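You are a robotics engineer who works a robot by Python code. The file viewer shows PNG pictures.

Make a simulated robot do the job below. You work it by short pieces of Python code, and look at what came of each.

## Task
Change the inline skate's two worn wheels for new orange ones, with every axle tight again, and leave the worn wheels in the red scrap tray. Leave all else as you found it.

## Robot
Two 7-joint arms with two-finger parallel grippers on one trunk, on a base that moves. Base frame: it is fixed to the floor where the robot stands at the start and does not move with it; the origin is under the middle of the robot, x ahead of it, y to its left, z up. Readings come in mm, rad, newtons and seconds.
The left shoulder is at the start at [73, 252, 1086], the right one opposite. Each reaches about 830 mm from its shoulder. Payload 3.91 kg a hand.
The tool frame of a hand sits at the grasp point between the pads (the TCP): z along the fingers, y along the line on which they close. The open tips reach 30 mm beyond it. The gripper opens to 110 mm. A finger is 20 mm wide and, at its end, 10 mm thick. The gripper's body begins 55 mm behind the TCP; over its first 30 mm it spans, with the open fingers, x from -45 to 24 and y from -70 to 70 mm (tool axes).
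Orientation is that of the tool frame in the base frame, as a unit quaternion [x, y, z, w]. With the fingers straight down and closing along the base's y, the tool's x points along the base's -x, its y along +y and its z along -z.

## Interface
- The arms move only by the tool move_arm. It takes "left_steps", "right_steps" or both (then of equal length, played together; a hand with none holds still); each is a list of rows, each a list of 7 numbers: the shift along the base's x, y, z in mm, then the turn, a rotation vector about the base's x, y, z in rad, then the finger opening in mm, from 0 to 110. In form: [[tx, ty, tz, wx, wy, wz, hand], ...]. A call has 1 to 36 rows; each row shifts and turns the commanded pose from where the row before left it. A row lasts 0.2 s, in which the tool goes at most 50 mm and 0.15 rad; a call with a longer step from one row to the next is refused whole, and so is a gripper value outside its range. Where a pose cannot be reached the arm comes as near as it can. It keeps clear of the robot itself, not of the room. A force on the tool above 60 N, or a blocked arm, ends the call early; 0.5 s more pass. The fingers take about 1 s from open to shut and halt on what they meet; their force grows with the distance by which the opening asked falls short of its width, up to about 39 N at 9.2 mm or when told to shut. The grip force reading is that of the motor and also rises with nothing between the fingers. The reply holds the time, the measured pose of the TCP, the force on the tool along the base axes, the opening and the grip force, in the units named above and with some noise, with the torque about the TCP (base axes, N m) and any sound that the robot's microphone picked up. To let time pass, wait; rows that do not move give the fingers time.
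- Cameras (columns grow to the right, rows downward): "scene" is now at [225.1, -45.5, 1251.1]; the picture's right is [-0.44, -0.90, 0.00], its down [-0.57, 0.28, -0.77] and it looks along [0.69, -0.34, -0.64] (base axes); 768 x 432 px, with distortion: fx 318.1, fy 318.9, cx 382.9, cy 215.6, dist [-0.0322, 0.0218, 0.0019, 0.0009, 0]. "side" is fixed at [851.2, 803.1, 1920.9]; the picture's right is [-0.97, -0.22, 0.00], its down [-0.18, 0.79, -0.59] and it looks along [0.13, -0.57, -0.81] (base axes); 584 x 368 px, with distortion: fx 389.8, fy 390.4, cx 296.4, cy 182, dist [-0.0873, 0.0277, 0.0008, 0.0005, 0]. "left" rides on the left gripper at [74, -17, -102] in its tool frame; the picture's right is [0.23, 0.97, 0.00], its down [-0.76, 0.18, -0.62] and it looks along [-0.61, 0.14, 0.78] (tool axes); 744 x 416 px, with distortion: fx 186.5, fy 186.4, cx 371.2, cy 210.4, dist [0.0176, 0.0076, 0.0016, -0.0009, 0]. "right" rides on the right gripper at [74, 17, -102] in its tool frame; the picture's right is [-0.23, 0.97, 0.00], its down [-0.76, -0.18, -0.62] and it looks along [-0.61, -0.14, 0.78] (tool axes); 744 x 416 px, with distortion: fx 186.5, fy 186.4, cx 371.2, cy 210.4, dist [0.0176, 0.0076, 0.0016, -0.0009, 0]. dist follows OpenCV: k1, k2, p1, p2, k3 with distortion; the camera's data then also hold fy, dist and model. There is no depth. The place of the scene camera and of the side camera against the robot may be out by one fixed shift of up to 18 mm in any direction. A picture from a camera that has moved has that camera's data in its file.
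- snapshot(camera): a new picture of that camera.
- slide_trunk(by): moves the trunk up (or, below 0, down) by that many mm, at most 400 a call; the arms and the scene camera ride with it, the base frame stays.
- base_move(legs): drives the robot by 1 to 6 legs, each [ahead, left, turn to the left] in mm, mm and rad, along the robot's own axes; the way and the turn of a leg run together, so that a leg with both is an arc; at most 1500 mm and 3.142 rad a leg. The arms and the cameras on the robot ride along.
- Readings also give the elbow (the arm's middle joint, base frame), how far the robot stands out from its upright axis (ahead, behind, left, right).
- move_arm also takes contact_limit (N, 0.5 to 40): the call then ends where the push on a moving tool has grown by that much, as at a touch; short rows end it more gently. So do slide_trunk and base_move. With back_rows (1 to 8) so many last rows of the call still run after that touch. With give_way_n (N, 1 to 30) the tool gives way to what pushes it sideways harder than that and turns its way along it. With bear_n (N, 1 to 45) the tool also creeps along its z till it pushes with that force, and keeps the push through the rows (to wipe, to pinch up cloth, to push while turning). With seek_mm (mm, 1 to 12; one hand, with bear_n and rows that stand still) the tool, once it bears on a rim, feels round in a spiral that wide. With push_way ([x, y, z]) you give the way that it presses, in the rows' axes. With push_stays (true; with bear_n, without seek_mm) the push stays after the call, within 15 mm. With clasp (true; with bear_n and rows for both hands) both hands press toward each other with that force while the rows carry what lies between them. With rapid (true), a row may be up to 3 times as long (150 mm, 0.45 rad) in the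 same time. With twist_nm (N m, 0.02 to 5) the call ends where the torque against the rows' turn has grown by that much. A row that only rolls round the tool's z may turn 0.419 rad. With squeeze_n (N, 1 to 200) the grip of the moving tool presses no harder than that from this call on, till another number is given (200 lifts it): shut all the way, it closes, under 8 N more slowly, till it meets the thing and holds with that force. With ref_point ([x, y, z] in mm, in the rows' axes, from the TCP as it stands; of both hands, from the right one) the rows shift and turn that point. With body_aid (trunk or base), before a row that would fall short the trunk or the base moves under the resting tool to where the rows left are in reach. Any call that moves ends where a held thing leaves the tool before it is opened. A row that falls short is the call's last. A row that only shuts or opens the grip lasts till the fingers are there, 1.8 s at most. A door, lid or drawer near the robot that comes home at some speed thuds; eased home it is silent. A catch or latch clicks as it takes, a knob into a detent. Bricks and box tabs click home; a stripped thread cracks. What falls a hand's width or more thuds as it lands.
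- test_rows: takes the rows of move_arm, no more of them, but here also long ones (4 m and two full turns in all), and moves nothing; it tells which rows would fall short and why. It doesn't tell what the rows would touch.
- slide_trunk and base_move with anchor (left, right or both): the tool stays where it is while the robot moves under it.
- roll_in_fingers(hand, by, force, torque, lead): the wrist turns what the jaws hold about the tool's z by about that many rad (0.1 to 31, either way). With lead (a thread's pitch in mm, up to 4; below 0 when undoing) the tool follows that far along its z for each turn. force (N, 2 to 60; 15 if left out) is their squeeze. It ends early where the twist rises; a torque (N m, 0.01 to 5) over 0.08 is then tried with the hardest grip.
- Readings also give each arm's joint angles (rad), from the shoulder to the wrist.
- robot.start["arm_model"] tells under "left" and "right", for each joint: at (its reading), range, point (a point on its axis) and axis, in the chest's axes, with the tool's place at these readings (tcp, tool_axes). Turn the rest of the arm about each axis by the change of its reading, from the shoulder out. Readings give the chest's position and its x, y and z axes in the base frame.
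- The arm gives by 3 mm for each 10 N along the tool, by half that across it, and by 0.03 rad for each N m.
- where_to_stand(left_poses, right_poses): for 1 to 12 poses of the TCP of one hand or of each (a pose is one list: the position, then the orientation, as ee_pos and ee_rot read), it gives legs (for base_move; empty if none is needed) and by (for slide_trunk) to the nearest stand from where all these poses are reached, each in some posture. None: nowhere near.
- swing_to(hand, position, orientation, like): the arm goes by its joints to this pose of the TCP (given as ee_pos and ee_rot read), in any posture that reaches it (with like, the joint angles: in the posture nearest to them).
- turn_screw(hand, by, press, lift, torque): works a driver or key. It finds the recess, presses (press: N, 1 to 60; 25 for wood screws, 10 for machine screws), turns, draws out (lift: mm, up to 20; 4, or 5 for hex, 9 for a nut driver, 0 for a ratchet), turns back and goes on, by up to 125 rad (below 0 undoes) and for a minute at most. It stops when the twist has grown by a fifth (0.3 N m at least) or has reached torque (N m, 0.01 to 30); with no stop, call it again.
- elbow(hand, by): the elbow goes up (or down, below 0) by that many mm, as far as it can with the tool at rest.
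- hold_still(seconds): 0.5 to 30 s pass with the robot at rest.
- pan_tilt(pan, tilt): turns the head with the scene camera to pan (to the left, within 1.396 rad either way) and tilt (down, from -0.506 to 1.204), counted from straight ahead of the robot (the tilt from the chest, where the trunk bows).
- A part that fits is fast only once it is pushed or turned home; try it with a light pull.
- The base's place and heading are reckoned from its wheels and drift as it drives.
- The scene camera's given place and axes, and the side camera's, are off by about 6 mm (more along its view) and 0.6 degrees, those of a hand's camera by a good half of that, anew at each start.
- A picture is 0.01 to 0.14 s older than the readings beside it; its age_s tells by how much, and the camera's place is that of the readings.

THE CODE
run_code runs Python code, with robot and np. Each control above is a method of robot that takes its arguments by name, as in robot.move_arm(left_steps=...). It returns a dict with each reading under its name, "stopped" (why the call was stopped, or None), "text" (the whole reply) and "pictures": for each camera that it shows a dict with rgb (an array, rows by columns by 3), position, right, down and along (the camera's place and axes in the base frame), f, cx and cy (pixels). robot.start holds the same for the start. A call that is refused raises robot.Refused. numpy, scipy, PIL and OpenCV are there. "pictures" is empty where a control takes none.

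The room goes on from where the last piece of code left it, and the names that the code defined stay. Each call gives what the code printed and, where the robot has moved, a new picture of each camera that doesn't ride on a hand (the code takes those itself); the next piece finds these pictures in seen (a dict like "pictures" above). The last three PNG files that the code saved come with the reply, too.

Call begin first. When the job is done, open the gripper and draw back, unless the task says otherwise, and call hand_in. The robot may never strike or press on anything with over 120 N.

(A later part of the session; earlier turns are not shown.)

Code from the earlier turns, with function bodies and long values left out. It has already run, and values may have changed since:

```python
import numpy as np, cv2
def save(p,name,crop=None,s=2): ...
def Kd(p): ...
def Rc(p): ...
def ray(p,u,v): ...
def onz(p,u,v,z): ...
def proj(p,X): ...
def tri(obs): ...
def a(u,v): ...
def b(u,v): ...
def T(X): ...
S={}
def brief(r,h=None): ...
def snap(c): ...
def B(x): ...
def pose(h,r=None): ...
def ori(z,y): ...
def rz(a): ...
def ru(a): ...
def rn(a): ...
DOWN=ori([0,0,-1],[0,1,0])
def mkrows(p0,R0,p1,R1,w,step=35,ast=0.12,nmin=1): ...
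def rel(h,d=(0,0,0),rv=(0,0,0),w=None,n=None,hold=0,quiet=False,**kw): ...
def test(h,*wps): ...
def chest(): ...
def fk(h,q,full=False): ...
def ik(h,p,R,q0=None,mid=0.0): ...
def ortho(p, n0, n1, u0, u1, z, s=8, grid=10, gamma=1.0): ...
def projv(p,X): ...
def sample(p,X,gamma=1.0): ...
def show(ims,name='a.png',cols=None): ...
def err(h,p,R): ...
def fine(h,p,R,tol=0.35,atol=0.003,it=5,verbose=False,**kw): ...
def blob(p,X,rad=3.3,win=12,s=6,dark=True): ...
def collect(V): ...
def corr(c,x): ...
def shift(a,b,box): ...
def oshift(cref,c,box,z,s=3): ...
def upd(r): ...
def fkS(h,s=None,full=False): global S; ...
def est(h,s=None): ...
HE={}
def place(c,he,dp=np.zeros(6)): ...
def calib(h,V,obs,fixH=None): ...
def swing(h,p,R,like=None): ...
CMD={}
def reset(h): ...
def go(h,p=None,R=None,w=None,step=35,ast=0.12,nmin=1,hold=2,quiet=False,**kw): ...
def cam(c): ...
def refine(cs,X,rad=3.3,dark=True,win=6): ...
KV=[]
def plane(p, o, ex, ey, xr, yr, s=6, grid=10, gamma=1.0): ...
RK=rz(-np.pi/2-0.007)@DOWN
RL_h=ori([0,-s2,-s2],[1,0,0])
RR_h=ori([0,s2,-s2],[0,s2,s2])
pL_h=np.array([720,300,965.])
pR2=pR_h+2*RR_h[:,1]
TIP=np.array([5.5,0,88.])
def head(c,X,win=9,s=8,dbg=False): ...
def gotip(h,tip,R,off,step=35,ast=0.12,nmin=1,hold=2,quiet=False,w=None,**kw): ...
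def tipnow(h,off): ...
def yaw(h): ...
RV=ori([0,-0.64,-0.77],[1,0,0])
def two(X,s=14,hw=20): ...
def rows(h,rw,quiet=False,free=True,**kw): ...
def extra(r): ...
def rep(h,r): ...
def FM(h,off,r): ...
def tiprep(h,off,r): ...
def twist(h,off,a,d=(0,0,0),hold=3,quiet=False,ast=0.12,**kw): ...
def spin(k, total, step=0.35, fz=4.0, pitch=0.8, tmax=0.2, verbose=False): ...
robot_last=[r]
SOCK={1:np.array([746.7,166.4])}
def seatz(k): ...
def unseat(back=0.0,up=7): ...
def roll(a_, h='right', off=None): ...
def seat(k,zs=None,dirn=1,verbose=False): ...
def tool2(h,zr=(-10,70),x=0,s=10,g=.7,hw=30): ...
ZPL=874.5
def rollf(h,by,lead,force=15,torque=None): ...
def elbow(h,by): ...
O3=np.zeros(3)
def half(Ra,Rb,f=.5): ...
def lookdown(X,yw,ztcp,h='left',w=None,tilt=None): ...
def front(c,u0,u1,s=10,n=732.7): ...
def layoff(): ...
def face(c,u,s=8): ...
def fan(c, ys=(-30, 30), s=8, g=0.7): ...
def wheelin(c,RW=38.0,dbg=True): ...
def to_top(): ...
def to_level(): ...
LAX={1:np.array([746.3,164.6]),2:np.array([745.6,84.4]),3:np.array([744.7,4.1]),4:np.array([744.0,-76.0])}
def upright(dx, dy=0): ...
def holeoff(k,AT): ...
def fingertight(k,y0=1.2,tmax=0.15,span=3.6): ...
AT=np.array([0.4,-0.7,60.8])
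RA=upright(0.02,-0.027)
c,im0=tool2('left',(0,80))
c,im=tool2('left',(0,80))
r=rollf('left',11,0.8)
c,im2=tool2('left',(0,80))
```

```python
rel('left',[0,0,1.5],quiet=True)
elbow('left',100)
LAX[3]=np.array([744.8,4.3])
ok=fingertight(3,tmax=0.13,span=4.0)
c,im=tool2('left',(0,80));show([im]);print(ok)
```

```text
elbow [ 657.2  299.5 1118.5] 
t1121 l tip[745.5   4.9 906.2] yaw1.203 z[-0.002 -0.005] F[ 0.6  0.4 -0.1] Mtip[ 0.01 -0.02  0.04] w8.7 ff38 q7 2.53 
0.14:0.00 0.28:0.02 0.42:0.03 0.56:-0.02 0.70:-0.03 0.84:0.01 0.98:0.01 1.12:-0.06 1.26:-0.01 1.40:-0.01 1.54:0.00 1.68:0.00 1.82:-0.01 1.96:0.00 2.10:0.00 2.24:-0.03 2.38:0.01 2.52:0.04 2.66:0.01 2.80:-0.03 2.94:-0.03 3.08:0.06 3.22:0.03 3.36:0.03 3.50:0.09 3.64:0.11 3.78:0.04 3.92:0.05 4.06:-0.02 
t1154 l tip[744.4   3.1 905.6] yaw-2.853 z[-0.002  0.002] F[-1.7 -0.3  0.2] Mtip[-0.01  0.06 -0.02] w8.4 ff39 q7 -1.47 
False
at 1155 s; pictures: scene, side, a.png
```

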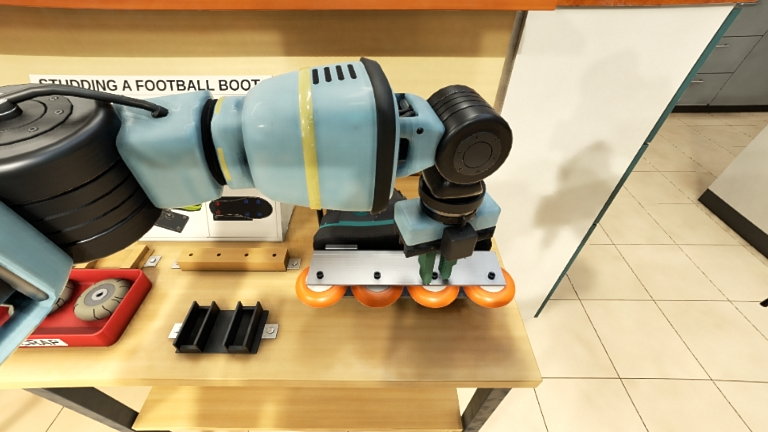

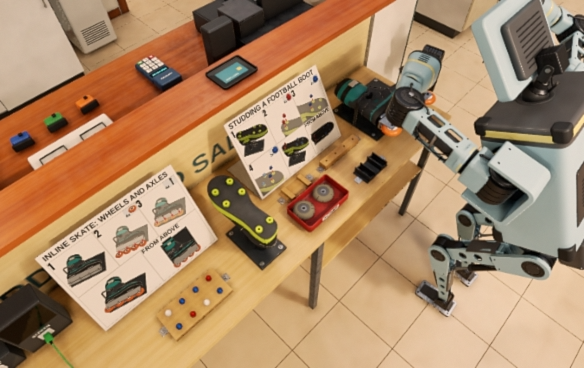

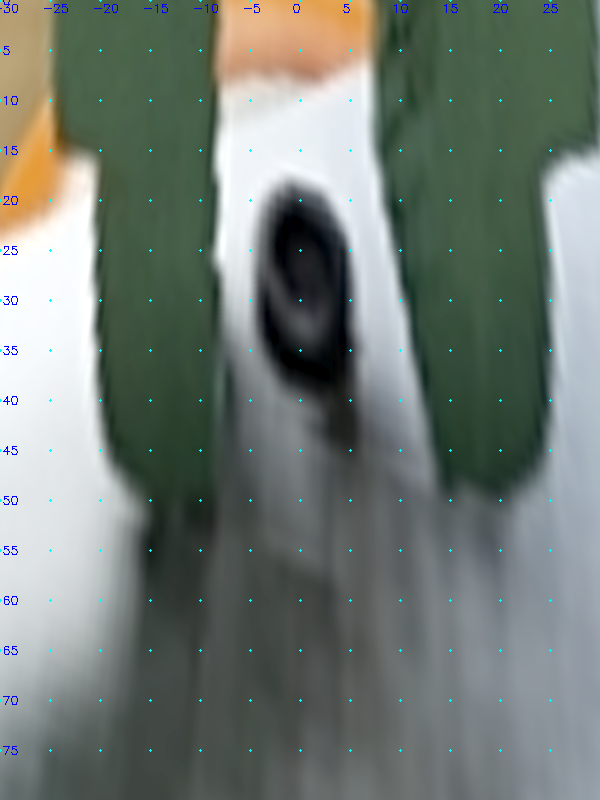

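```python
rel('left',[0,0,50],n=4,quiet=True)
roll(2.85,'left',O3)
go('left',[735,150,985],rz(-0.8)@DOWN,w=70,quiet=True)
go('left',[735,130,935],RV)
print(est('right')[0],S['right_width'],S['right_joint angles'])
go('right',[720,-100,1040],DOWN,quiet=True)
gotip('right',[*LAX[3],920],DOWN,TIP,quiet=True)
gotip('right',[*(LAX[3]+[0.6,0.3]),886],DOWN,TIP,step=10,hold=4)
cR,cL=two([*LAX[3],880])
```

```text
t1165 l p[736.1 129.3 934.6] z[ 0.001 -0.64  -0.768] y[1.    0.    0.001] F[-0.7  0.   0.7] M[-0.01  0.02  0.  ] w70.2 ff0.1 q[ 2.04  0.72 -1.51  1.92  1.82 -0.96 -0.46] 
[ 657.4 -311.4 1040.2] 4.4 [2.435, 1.314, -1.484, 2.033, 1.833, -1.892, 0.759]
t1170 r tip[745.3   4.8 886. ] yaw0.001 z[ 0.002 -0.003] F[ 0.4 -0.3  0. ] Mtip[ 0.02 -0.    0.02] w4.4 ff39 q7 1.28 
right right axis [-0.25, -0.97, 0.0]
left right axis [-1.0, -0.09, 0.0]
at 1170 s; pictures: scene, side, a.png
```

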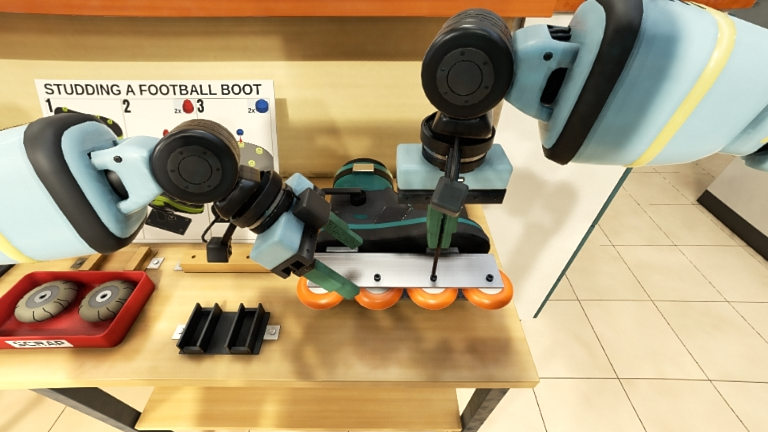

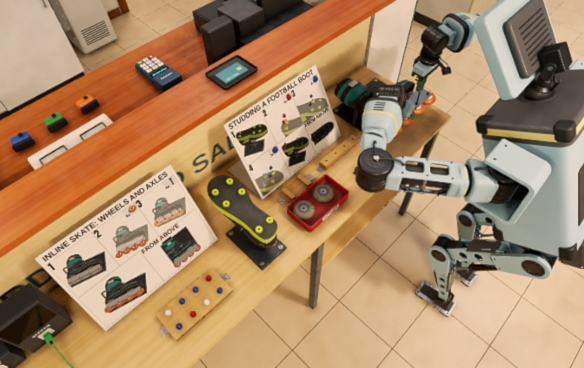

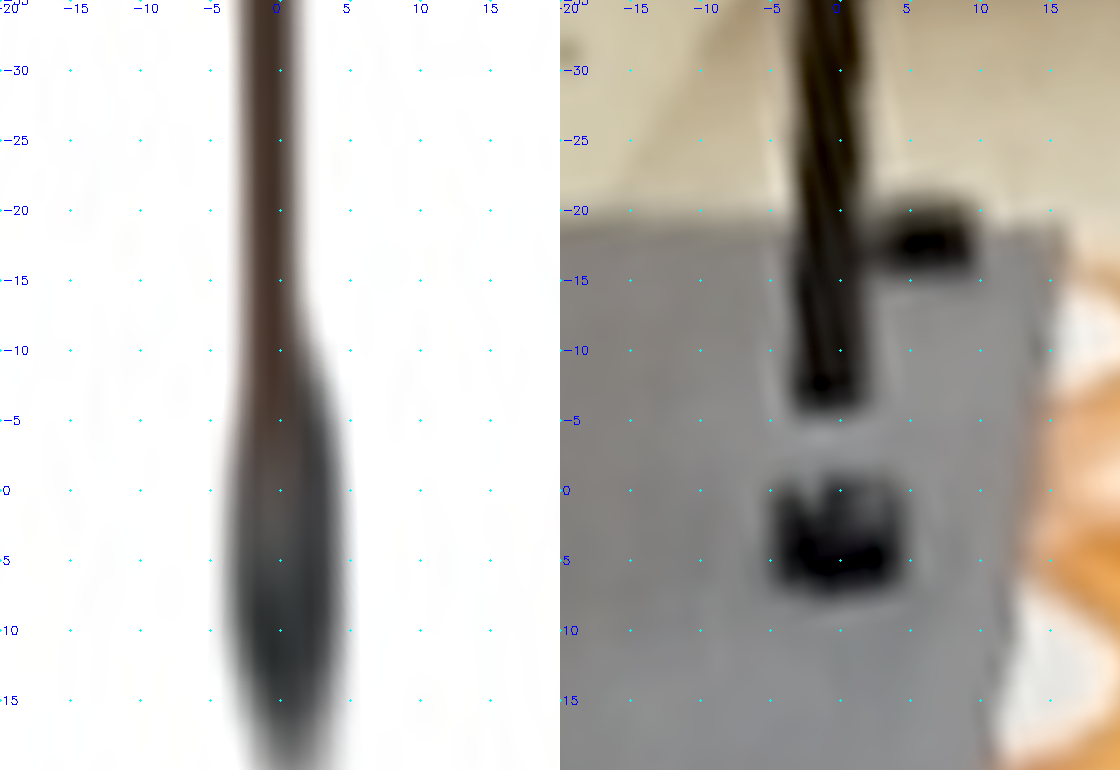

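```python
p,R,_=CMD['right'];t=p+R@TIP;SOCK[3]=t[:2]+[-0.7,-1.1];print(SOCK[3])
def tighten(k,tgt=0.58,step=0.05,maxn=40):
    r=robot_last[0];log=[]
    for i in range(maxn):
        F,M=FM('right',TIP,r)
        d=np.r_[np.clip(F[:2]*0.12,-.5,.5)*(np.abs(F[:2])>2.0),np.clip((F[2]-7)*0.12,-.5,.5)*(abs(F[2]-7)>2.5)]
        r=twist('right',TIP,-step,d,hold=5,quiet=True);robot_last[0]=r
        F,M=FM('right',TIP,r);log.append((yaw('right'),M[2],r['right_width']))
        print('%.2f:%.2f(w%.1f z%.1f)'%(*log[-1],tipnow('right',TIP)[2]),extra(r),end=' ')
        if M[2]>=tgt or r['stopped'] or r['right_width']>7 or r['right_joint angles'][6]>2.85: break
    print();tiprep('right',TIP,r);return log
roll(1.2)
t_=seat(3,zs=876.7,dirn=-1,verbose=True)
if t_ is not None: L3=tighten(3,0.55)
```

```text
[744.6   3.6]
t1176 r tip[744.5   5.  879. ] yaw1.199 z[0.006 0.007] F[0.3 1.2 7.9] Mtip[-0.01  0.01  0.  ] w4.4 ff39 q7 0.11 
t1176 r tip[744.4   4.6 875.9] yaw1.107 z[0.001 0.007] F[-0.4  1.8  3. ] Mtip[-0.08 -0.   -0.  ] w4.4 ff39 q7 0.20 
seated after -0.09: t1176 r tip[744.4   4.6 875.9] yaw1.107 z[0.001 0.007] F[-0.4  1.8  3. ] Mtip[-0.08 -0.   -0.  ] w4.4 ff39 q7 0.20 
1.06:-0.00(w4.4 z876.2)  1.01:-0.03(w4.4 z876.0)  0.96:0.02(w4.4 z876.1)  0.92:0.07(w4.4 z875.9)  0.87:0.19(w4.4 z875.8)  0.82:0.23(w4.4 z875.4)  0.77:0.26(w4.4 z876.8)  0.72:0.28(w4.5 z876.7)  0.67:0.36(w4.5 z877.0)  0.62:0.43(w4.5 z876.5)  0.58:0.49(w4.4 z876.8)  0.53:0.44(w4.4 z877.0)  0.48:0.52(w4.4 z876.8)  0.43:0.63(w5.5 z876.9)  
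t1194 r tip[745.2   3.  876.9] yaw0.435 z[ 0.007 -0.005] F[0.2 0.2 6.4] Mtip[-0.19 -0.28  0.63] w5.5 ff39 q7 0.86
at 1194 s; pictures: scene, side
```

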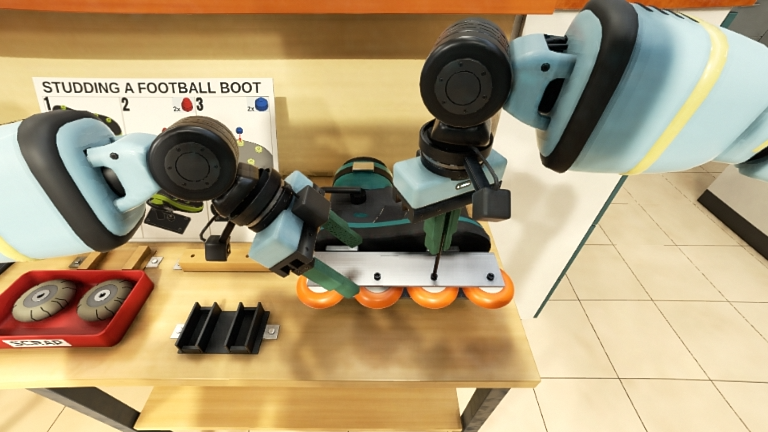

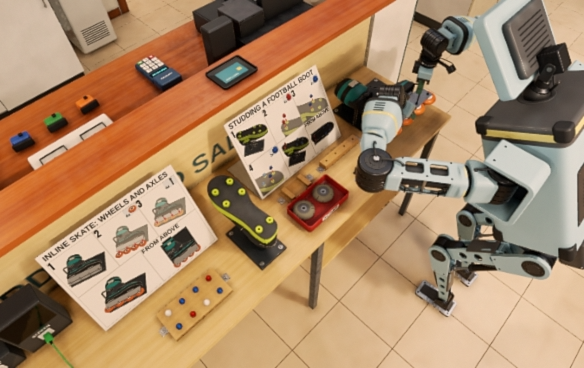

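```python
def meanM(n=5):
    Ms=[]
    for i in range(n):
        r=upd(robot.hold_still(seconds=0.5));Ms.append(FM('right',TIP,r)[1][2])
    print('mean twist',round(float(np.mean(Ms)),3),np.round(Ms,2).tolist(),r['right_width']);return np.mean(Ms)
def relax():
    for i in range(10):
        r=twist('right',TIP,0.04,hold=3,quiet=True);M=FM('right',TIP,r)[1][2];print('%.2f:%.2f(w%.1f)'%(yaw('right'),M,r['right_width']),end=' ')
        if M<0.08: break
    print();unseat(0.01,10)
meanM();relax()
go('left',[735,290,960],RV,quiet=True);go('left',[735,280,925],RV,quiet=True)
p,R,_=CMD['right'];gotip('right',[*LAX[3],900],DOWN,TIP,quiet=True)
gotip('right',[*LAX[1],900],DOWN,TIP,quiet=True)
SOCK[1]=SOCK[3]+LAX[1]-LAX[3]
gotip('right',[*SOCK[1],886],DOWN,TIP,step=10,hold=4)
cR,cL=two([*LAX[1],880])
```

```text
mean twist 0.664 [0.64, 0.66, 0.64, 0.69, 0.7] 5.5
0.46:0.51(w4.6) 0.50:0.29(w4.5) 0.53:0.07(w4.4) 
t1208 r tip[746.2 163.7 885.4] yaw0.001 z[-0.004 -0.   ] F[-0.3  1.5 -0.2] Mtip[-0.09 -0.04 -0.  ] w4.4 ff39 q7 1.32 
right right axis [-0.23, -0.97, 0.0]
left right axis [-0.99, -0.11, 0.0]
at 1208 s; pictures: scene, side, a.png
```

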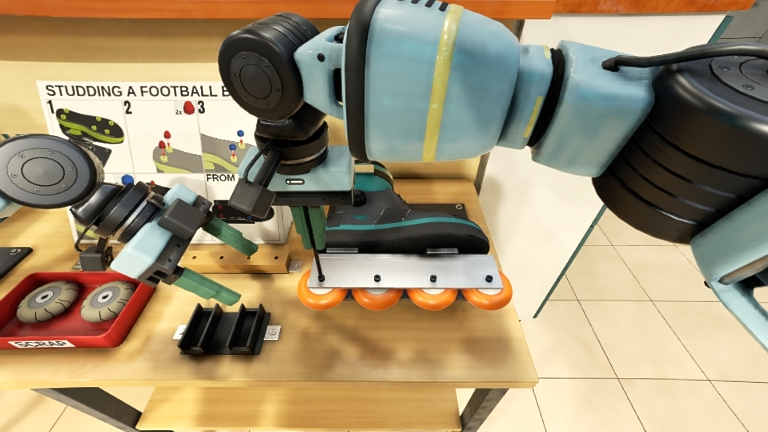

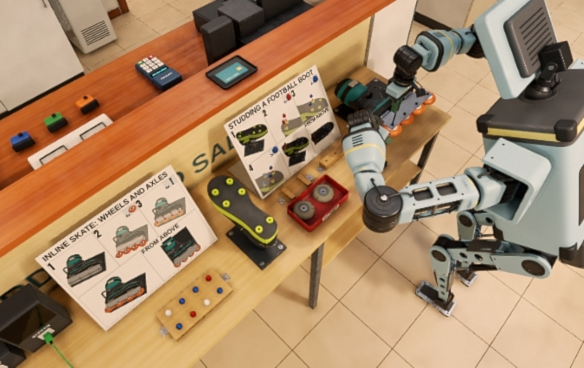

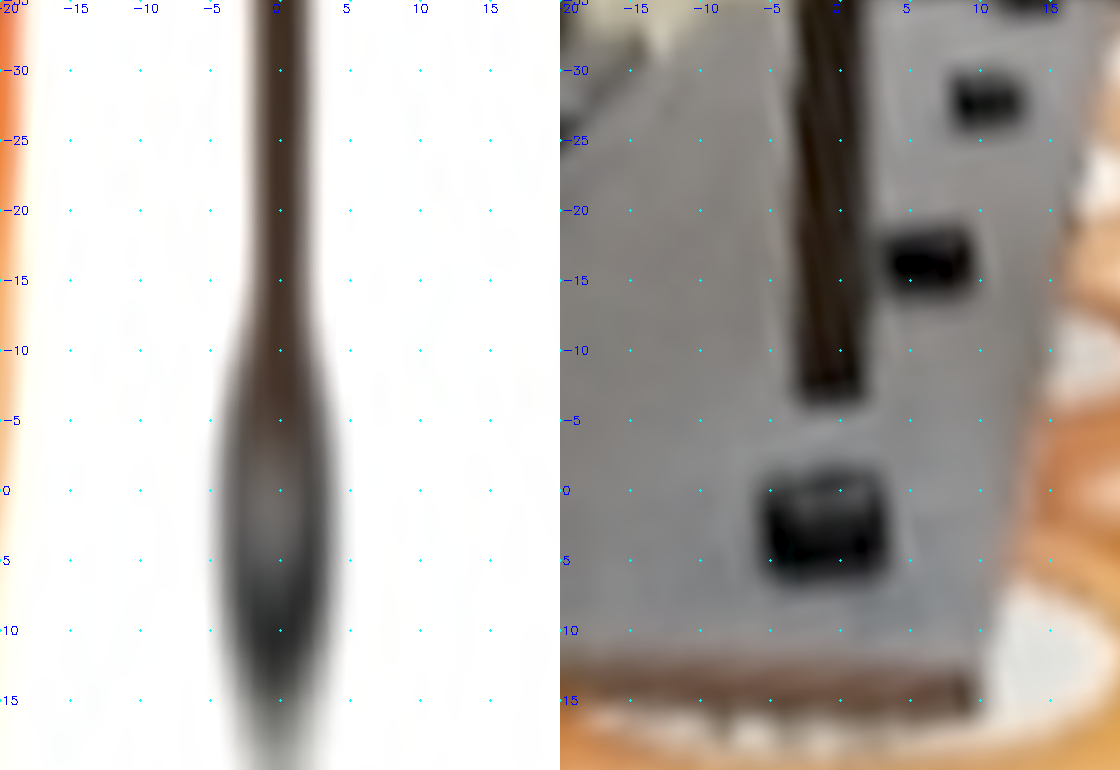

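```python
p,R,_=CMD['right'];t=p+R@TIP;SOCK[1]=t[:2]+[0.6,0.4];print(SOCK[1])
roll(1.2)
t_=seat(1,zs=876.7,dirn=-1,verbose=True)
if t_ is not None:
    L1=tighten(1,0.56);meanM()
```

```text
[746.7 163.9]
t1213 r tip[747.3 164.5 876.4] yaw1.197 z[-0.004 -0.005] F[ 0.3 -2.2  2.1] Mtip[0.03 0.03 0.03] w4.4 ff39 q7 0.14 
seated after 0: t1213 r tip[747.3 164.5 876.4] yaw1.197 z[-0.004 -0.005] F[ 0.3 -2.2  2.1] Mtip[0.03 0.03 0.03] w4.4 ff39 q7 0.14 
1.16:0.15(w4.4 z876.2)  1.11:0.25(w4.4 z876.1)  1.06:0.31(w4.5 z876.0)  1.01:0.36(w4.5 z876.6)  0.97:0.42(w4.5 z876.2)  0.92:0.48(w4.6 z876.6)  0.87:0.49(w4.6 z876.0)  0.82:0.49(w4.6 z876.2)  0.77:0.69(w5.0 z875.8)  
t1225 r tip[747.3 164.3 875.8] yaw0.774 z[ 0.009 -0.003] F[ 0.4 -0.9  7.7] Mtip[ 0.04 -0.27  0.69] w5.0 ff39 q7 0.57 
mean twist 0.665 [0.66, 0.67, 0.67, 0.69, 0.64] 5.0
at 1228 s; pictures: scene, side
```

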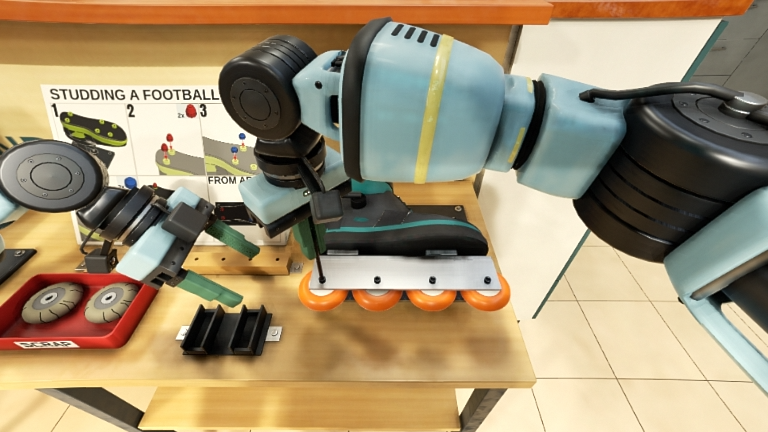

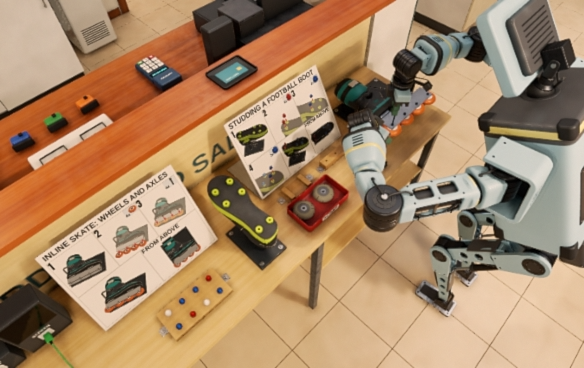

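```python
relax()
S1=np.array([747.0,164.0]);S3=np.array([744.9,3.9])
SOCK[2]=(S1+S3)/2;SOCK[4]=S3+(S3-S1)/2
for k in(2,4):
    gotip('right',[*tipnow('right',TIP)[:2],895],None,TIP,quiet=True)
    gotip('right',[*SOCK[k],895],rz(1.0)@DOWN,TIP,quiet=True,hold=3)
    gotip('right',[*SOCK[k],886],rz(1.0)@DOWN,TIP,quiet=True,hold=3,step=5)
    t_=seat(k,zs=876.7,dirn=-1)
    if t_ is None: break
    tighten(k,0.5,step=0.04,maxn=20);meanM(3);relax()
```

```text
0.80:0.40(w4.8) 0.83:0.14(w4.6) 0.87:0.08(w4.5) 
seated after 0: t1238 r tip[745.9  84.1 876.5] yaw0.997 z[-0.001  0.002] F[-1.3 -0.4  2.8] Mtip[ 0.01 -0.02  0.01] w4.5 ff39 q7 0.35 
0.96:-0.01(w4.5 z876.4)  0.93:0.03(w4.5 z876.4)  0.89:0.23(w4.5 z876.4)  0.86:0.41(w4.6 z876.3)  0.83:0.56(w4.7 z876.4)  
t1245 r tip[746.2  84.5 876.4] yaw0.826 z[ 0.005 -0.001] F[-0.8 -1.1  5. ] Mtip[ 0.1  -0.3   0.56] w4.7 ff39 q7 0.53 
mean twist 0.561 [0.53, 0.6, 0.55] 4.8
0.85:0.23(w4.4) 0.89:0.13(w4.3) 0.92:-0.02(w4.3) 
seated after -0.09: t1258 r tip[745.1 -75.6 877.2] yaw0.911 z[ 0.003 -0.004] F[-0.1 -0.3  5. ] Mtip[-0.09 -0.    0.03] w4.3 ff39 q7 0.29 
0.88:0.21(w4.3 z877.0)  0.85:0.41(w4.4 z877.4)  0.81:0.57(w4.9 z877.3)  
t1262 r tip[745.6 -75.5 877.3] yaw0.814 z[ 0.012 -0.002] F[ 1.6 -0.7  6.7] Mtip[-0.01 -0.07  0.57] w4.9 ff39 q7 0.39 
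mean twist 0.579 [0.58, 0.55, 0.6] 4.9
0.84:0.27(w4.8) 0.88:0.12(w4.3) 0.91:0.03(w4.3)
at 1267 s; pictures: scene, side
```

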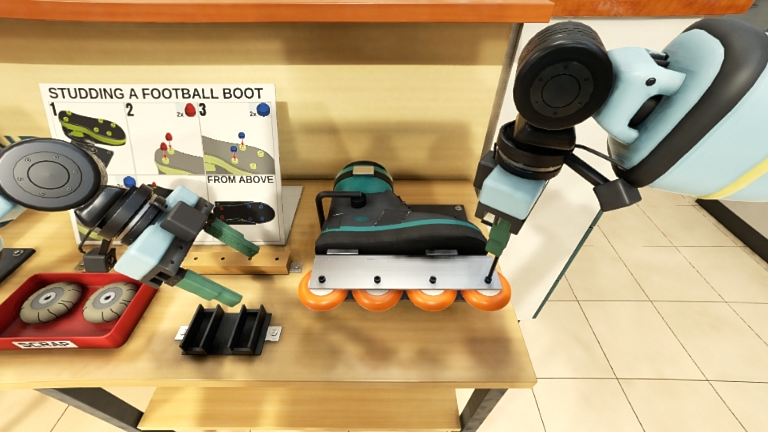

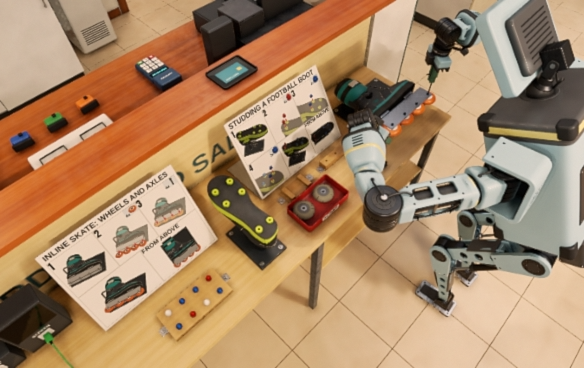

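```python
SOCK[3]=S3;SOCK[1]=S1
for k,y0 in((3,0.62),(1,0.95)):
    gotip('right',[*tipnow('right',TIP)[:2],895],None,TIP,quiet=True)
    gotip('right',[*SOCK[k],895],rz(y0)@DOWN,TIP,quiet=True,hold=3)
    gotip('right',[*SOCK[k],886],rz(y0)@DOWN,TIP,quiet=True,hold=3,step=5)
    t_=seat(k,zs=876.7,dirn=-1)
    if t_ is None: break
    tighten(k,0.55,step=0.035,maxn=20);meanM(3);relax()
```

```text
seated after 0: t1274 r tip[745.2   4.1 876.1] yaw0.625 z[ 0.002 -0.001] F[0.1 2.1 3.2] Mtip[-0.06 -0.12  0.02] w4.3 ff39 q7 0.68 
0.59:-0.02(w4.3 z876.6)  0.55:0.04(w4.3 z876.6)  0.52:0.21(w4.3 z876.0)  0.49:0.40(w4.4 z876.5)  0.46:0.62(w4.8 z876.1)  
t1280 r tip[745.7   4.5 876.1] yaw0.464 z[ 0.006 -0.   ] F[ 2.5 -0.3  3.1] Mtip[-0.12 -0.07  0.62] w4.8 ff39 q7 0.84 
mean twist 0.581 [0.61, 0.61, 0.52] 4.8
0.49:0.34(w4.4) 0.53:0.09(w4.5) 0.56:0.02(w4.5) 
seated after 0: t1293 r tip[747.2 163.7 877. ] yaw0.949 z[-0.     0.001] F[-0.9 -1.   2.1] Mtip[ 0.03 -0.01  0.04] w4.5 ff39 q7 0.39 
0.91:0.03(w4.5 z876.9)  0.88:0.05(w4.5 z876.8)  0.85:0.21(w4.5 z876.7)  0.82:0.38(w4.6 z876.4)  0.80:0.60(w4.5 z876.8)  
t1299 r tip[747.6 163.9 876.8] yaw0.797 z[ 0.004 -0.004] F[-1.  -0.4  3.7] Mtip[-0.   -0.24  0.6 ] w4.5 ff39 q7 0.55 
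mean twist 0.548 [0.55, 0.57, 0.52] 4.5
0.82:0.31(w4.5) 0.86:0.10(w4.4) 0.89:0.00(w4.4)
at 1305 s; pictures: scene, side
```

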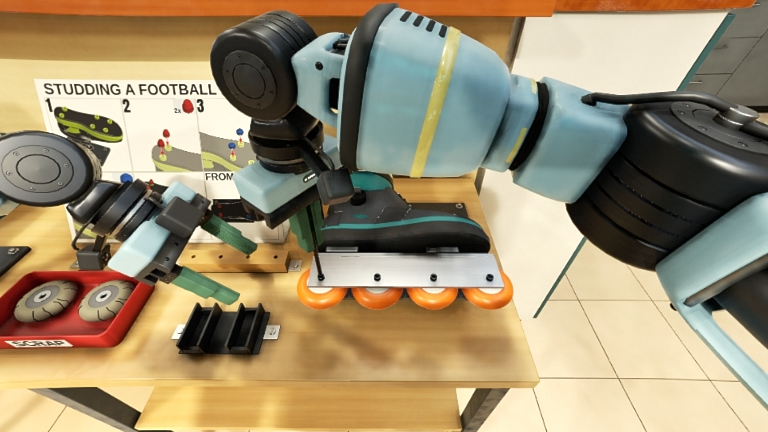

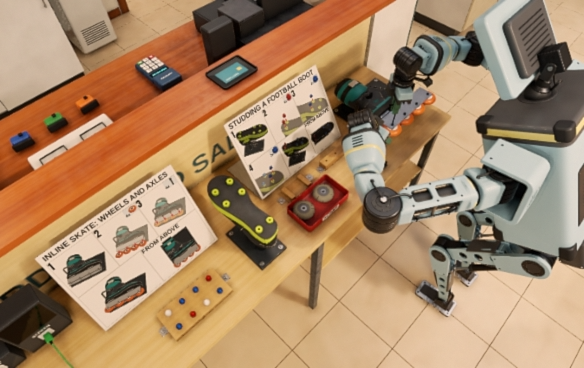

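```python
sh=np.array([0,-70,25.])
pLb=pL_h+sh;pRb=pR2+sh
gotip('right',[*tipnow('right',TIP)[:2],930],None,TIP,quiet=True)
go('left',pLb-75*RL_h[:,2],RL_h,w=26,quiet=True)
go('right',[735,140,1030],rz(0.4)@DOWN,quiet=True)
go('right',pRb,RR_h,hold=4)
go('left',pLb-45*RL_h[:,2],RL_h,hold=4)
cL=cam('left');cR=cam('right');p,R=est('right')
show([plane(cR,p+5.5*R[:,0],R[:,1],R[:,2],(-40,40),(-50,110),6,gamma=1),plane(cL,p,R[:,0],R[:,2],(-40,40),(-50,110),6,gamma=.7)])
```

```text
t1311 r p[ 726.3  181.6 1011.6] z[ 0.002  0.704 -0.71 ] y[-0.001  0.71   0.704] F[ 0.2 -0.3 -0.7] M[-0.01  0.04 -0.03] w4.4 ff39.2 q[ 1.97  0.26 -1.22  1.72  1.6  -1.13  1.4 ] 
t1312 l p[ 718.2  263.4 1022. ] z[ 0.001 -0.707 -0.707] y[1.    0.001 0.001] F[-0.3  0.1 -0.3] M[-0.   -0.04  0.  ] w25.8 ff0.1 q[ 2.03  1.08 -1.26  1.97  2.13 -1.2  -0.72]
at 1312 s; pictures: scene, side, a.png
```

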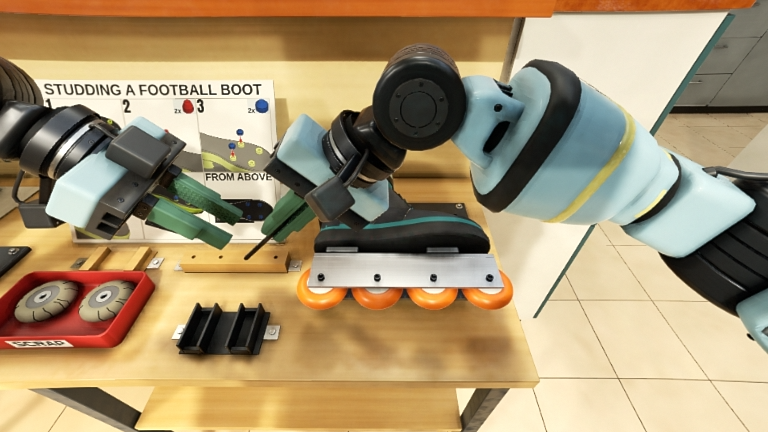

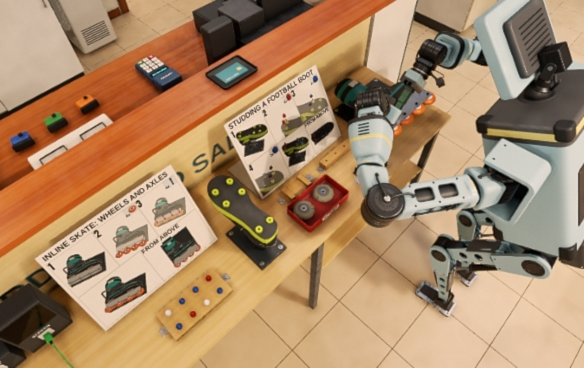

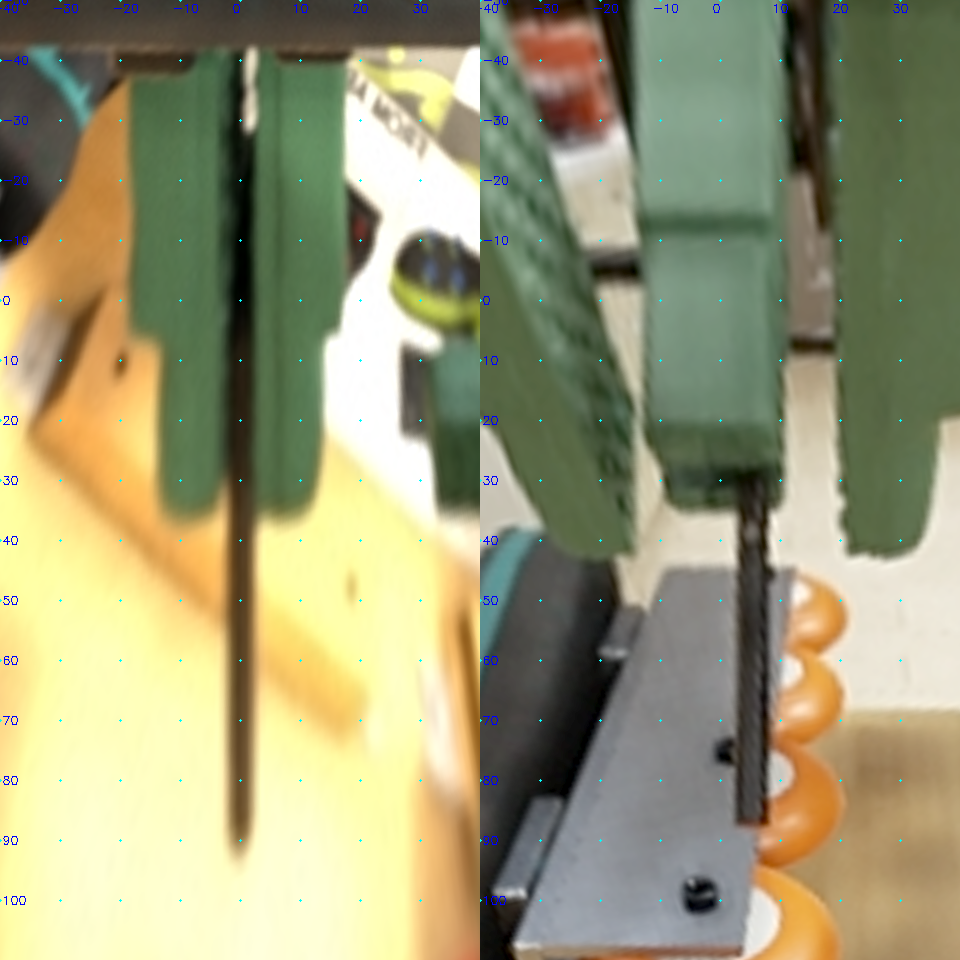

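```python
pr,Rr=est('right');pl,Rl=est('left')
mid=pr+Rr@np.array([5.5,0,87.3-37.5]);tgt=mid-21*RL_h[:,2]
print(tgt,pLb,CMD['left'][0]-pl)
tgt=tgt+(CMD['left'][0]-pl)*np.array([1,0,0])
r=go('left',tgt,RL_h,step=5,contact_limit=3,hold=3)
c=cam('left');p,R=c['est']
show([plane(c,p+21*R[:,2],R[:,1],-R[:,0],(-45,45),(-50,80),7,gamma=.7)])
```

```text
[720.8 231.8 991.4] [720. 230. 990.] [ 1.3 -1.2 -0.1]
t1315 l p[722.2 232.8 990.5] z[ 0.001 -0.707 -0.707] y[ 1.     0.002 -0.001] F[-0.3  0.5 -0.2] M[ 0.    0.01 -0.01] w25.8 ff0.0 q[ 1.98  1.02 -1.29  1.98  2.04 -1.11 -0.68]
at 1315 s; pictures: scene, side, a.png
```

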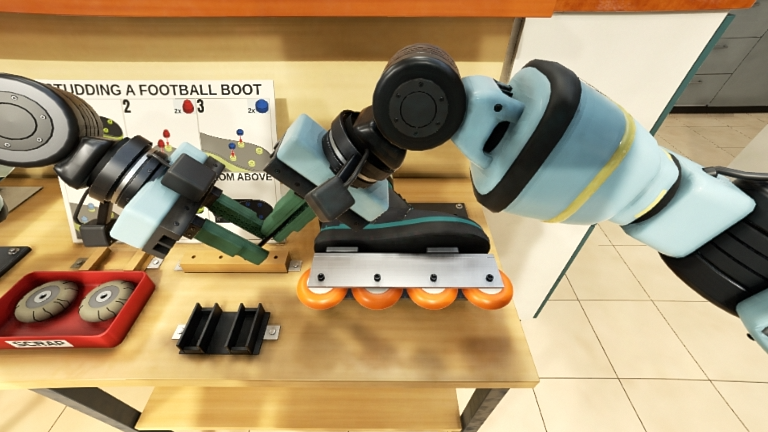

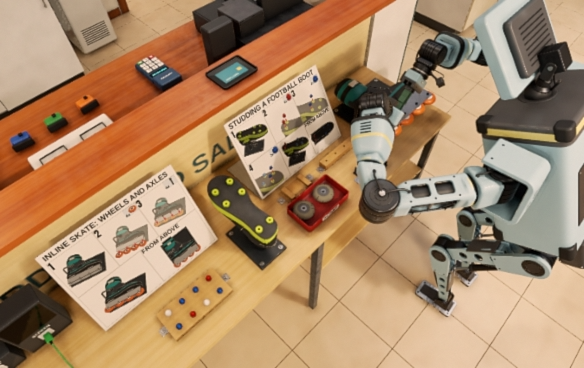

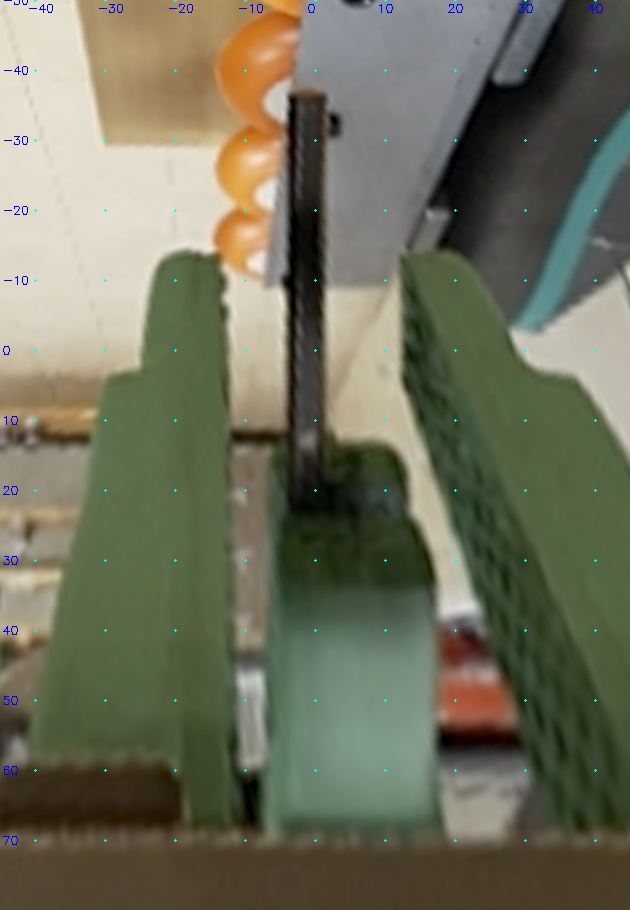

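```python
rel('left',[-1.5,0,0],hold=2,quiet=True)
r=rel('left',w=0,hold=4,squeeze_n=200);rep('right',r)
if 3<r['left_width']<6:
    r=rel('right',w=24,hold=3);rep('left',r)
    go('right',pRb-70*RR_h[:,2],RR_h,step=12,contact_limit=5)
    cR=cam('right');cS=cam('scene');c=cam('left');p,R=cR['est'];pl,Rl=c['est']
    save(cS,'b.png',(180,160,340,290),7)
    show([plane(c,pl+21*Rl[:,2],Rl[:,1],-Rl[:,0],(-45,45),(-50,80),6,gamma=.7),plane(cR,p+6.5*R[:,0],R[:,1],R[:,2],(-50,50),(-20,130),5,gamma=1)])
    for k in([-55.5,0,21],[-55.5,33,21]):
        X=R.T@(pl+Rl@np.array(k)-p);o=HE['right'][0];print(X,o+(X-o)*(o[0]-6.5)/(o[0]-X[0]))
```

```text
t1317 l p[721.1 232.8 990. ] z[-0.001 -0.707 -0.707] y[ 1.     0.001 -0.002] F[-2.2 -0.7 -0.6] M[ 0.02 -0.02 -0.03] w4.4 ff39.0 q[ 1.97  1.02 -1.29  1.99  2.04 -1.11 -0.68] 
t1317 r p[ 726.4  181.9 1011.3] z[ 0.003  0.705 -0.709] y[-0.001  0.709  0.705] F[ 1.8 -0.8 -0.1] M[-0.03 -0.01 -0.03] w4.4 ff39.0 q[ 1.96  0.26 -1.22  1.72  1.6  -1.13  1.4 ] 
t1318 r p[ 726.4  181.8 1011.7] z[ 0.003  0.711 -0.703] y[-0.001  0.703  0.711] F[0.3 0.9 0.3] M[ 0.02 -0.03  0.03] w24.4 ff0.1 q[ 1.96  0.27 -1.22  1.72  1.59 -1.12  1.4 ] 
t1318 l p[721.5 232.8 990. ] z[ 0.001 -0.706 -0.708] y[ 1.     0.002 -0.001] F[-0.2  0.8  0.3] M[0. 0. 0.] w4.4 ff38.6 q[ 1.97  1.02 -1.29  1.99  2.04 -1.11 -0.68] 
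t1322 r p[ 725.5  132.4 1060.4] z[ 0.003  0.71  -0.704] y[-0.001  0.704  0.71 ] F[-0.3  0.1  0.5] M[ 0.02 -0.01 -0.04] w24.4 ff0.2 q[ 2.01  0.38 -1.12  1.78  1.71 -1.22  1.38] 
[ 4.  -0.1 65.3] [ 6.5  0.5 59.5]
[-29.   -0.1  65.5] [6.5 5.5 8.4]
at 1322 s; pictures: scene, side, b.png, a.png
```

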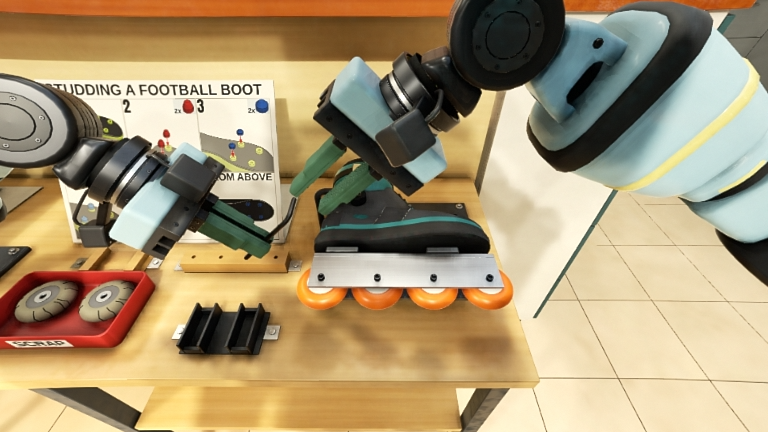

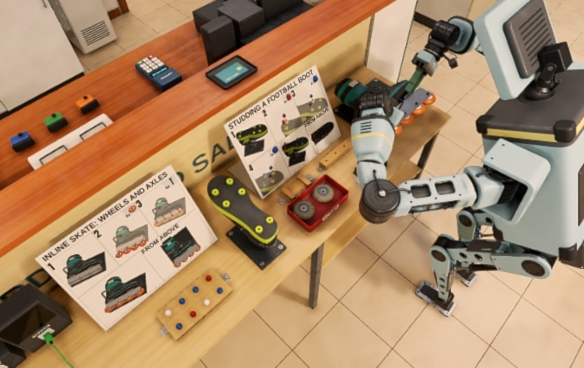

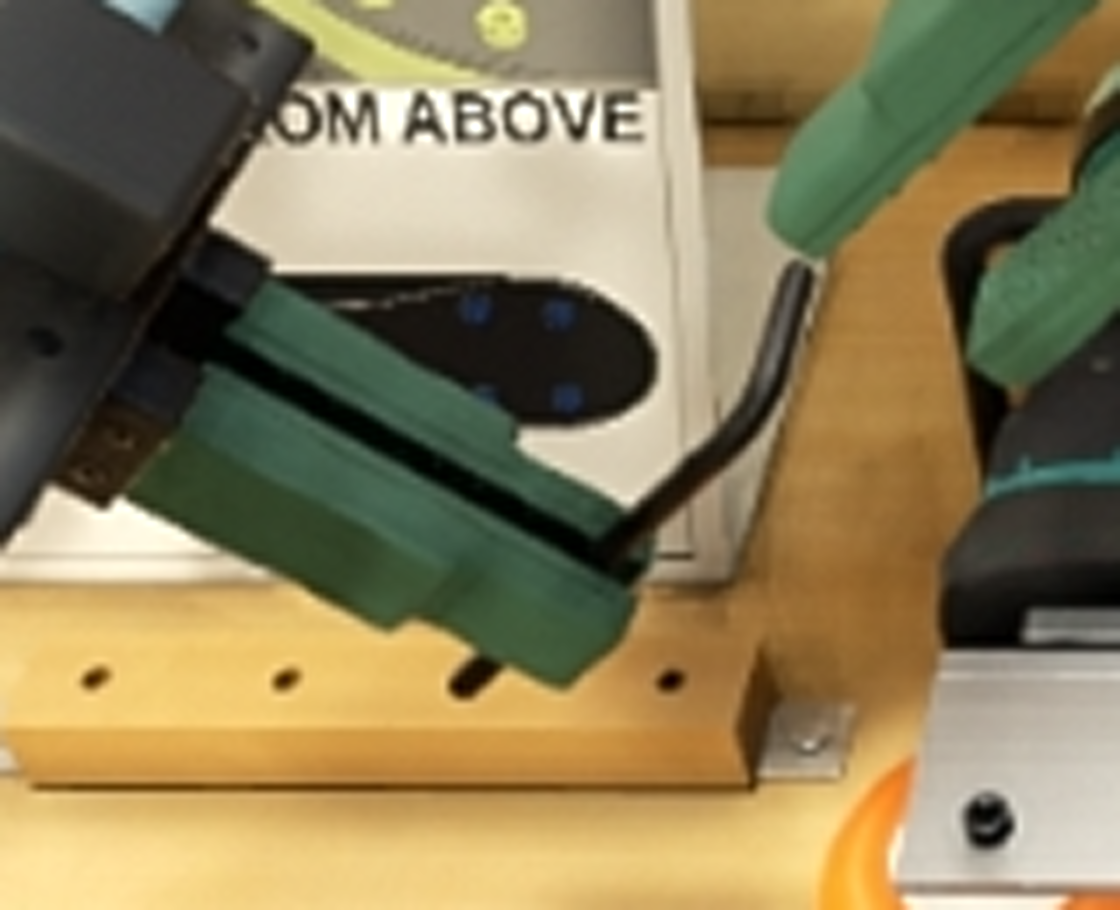

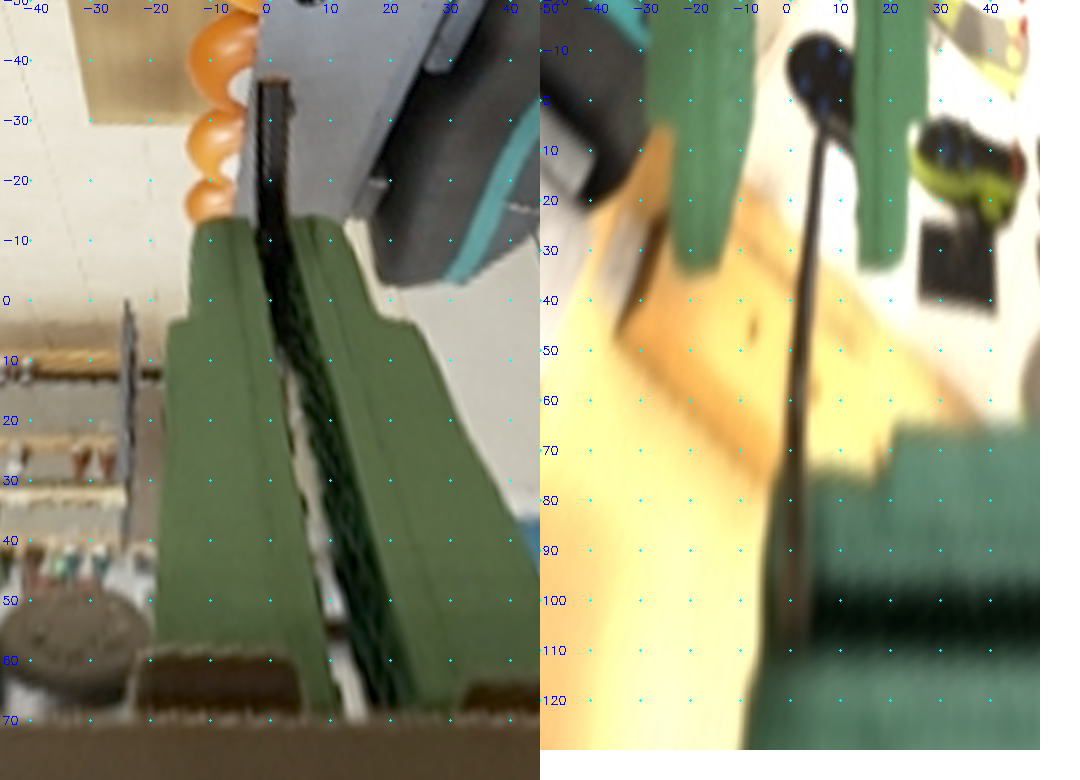

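```python
go('right',[690,0,1070],rn(0.4)@DOWN,w=110,quiet=True);go('right',[650,-200,1060],DOWN)
go('left',[740,400,985],rn(-0.4)@RK,quiet=True);go('left',[790,560,930],RK,quiet=True)
go('left',[825.5,583,868],RK,hold=5,step=20)
c=cam('left')
show([ortho(KV[3],795,875,510,640,798,7,gamma=.7),ortho(c,795,875,510,640,798,7,gamma=.7)])
```

```text
t1325 r p[ 652.6 -200.5 1059.6] z[ 0.004  0.003 -1.   ] y[-0.003  1.     0.003] F[-0.3  0.5  0.7] M[ 0.02 -0.03 -0.01] w109.9 ff0.0 q[ 2.35  1.05 -1.32  2.12  1.93 -1.89  1.13] 
t1330 l p[827.6 582.1 867.8] z[-0.001 -0.002 -1.   ] y[ 1.    -0.006 -0.001] F[-0.1 -0.3 -0.1] M[-0.04 -0.03  0.  ] w4.4 ff38.5 q[ 1.94  1.04 -1.41  1.2   1.49 -1.56 -1.42]
at 1330 s; pictures: scene, side, a.png
```

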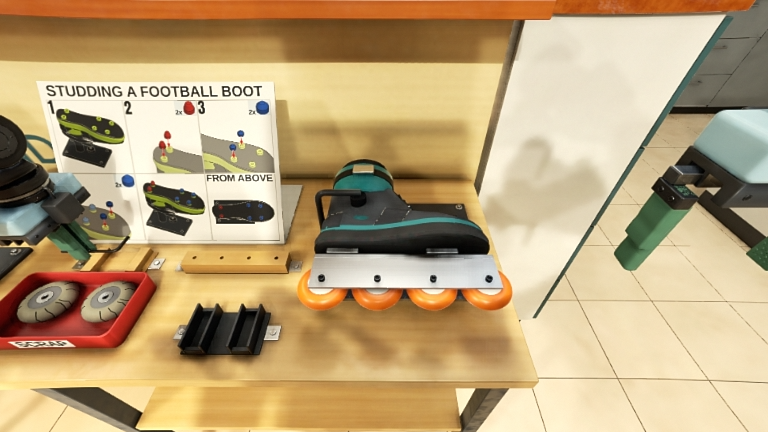

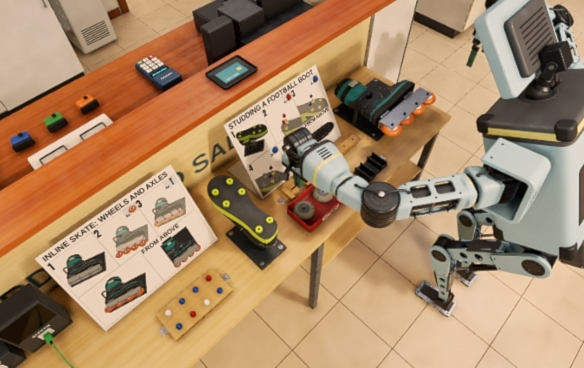

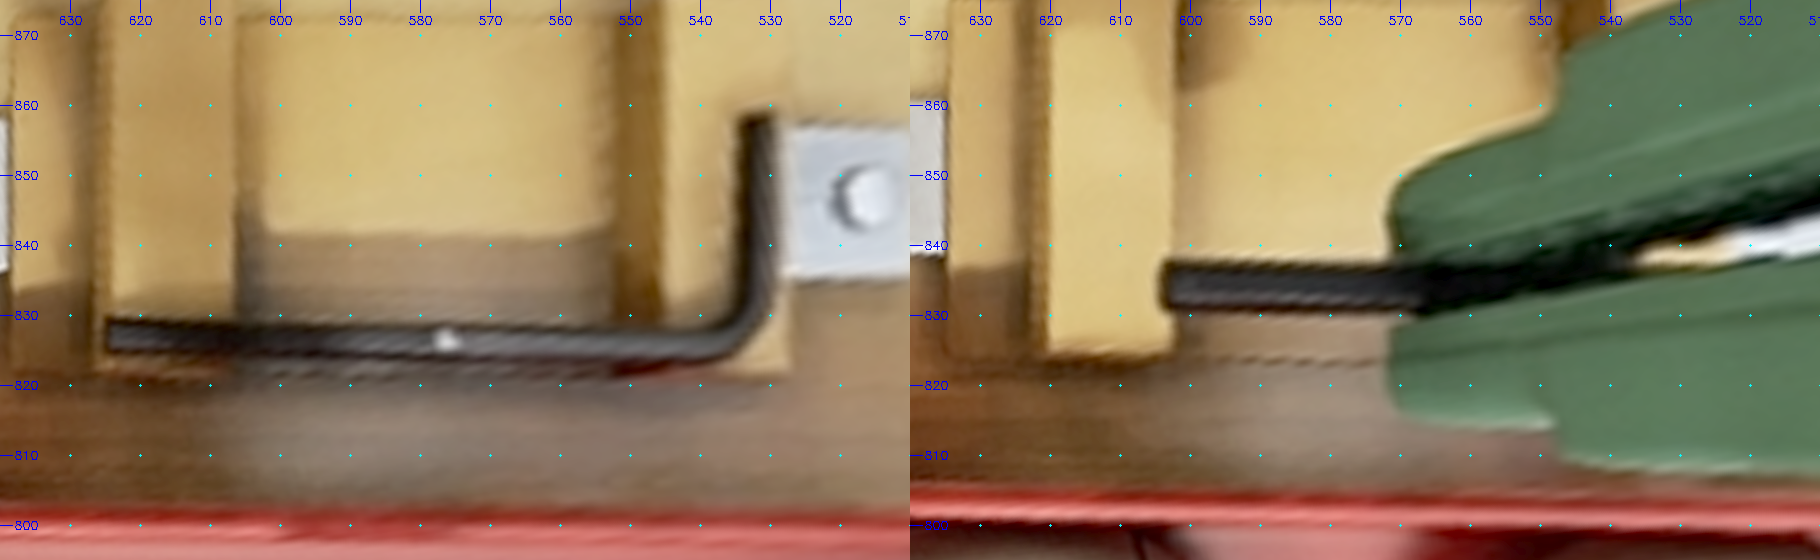

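```python
rel('left',[2.0,1.4,-38],n=4,hold=2,quiet=True)
r=rel('left',[0,0,-16],n=16,contact_limit=2.5)
c=cam('left');cS=cam('scene');show([ortho(c,795,875,510,640,798,7,gamma=.7)]);save(cS,'b.png',(40,200,190,300),7)
```

```text
t1334 l p[829.2 583.6 821. ] z[-0.001 -0.002 -1.   ] y[ 1.    -0.006 -0.001] F[-0.6  0.1 -0.3] M[-0.02  0.02 -0.01] w4.4 ff38.9 q[ 1.85  1.01 -1.41  1.15  1.48 -1.47 -1.44] stopped in row 12 (left hand): TOUCH
at 1334 s; pictures: scene, side, a.png, b.png
```

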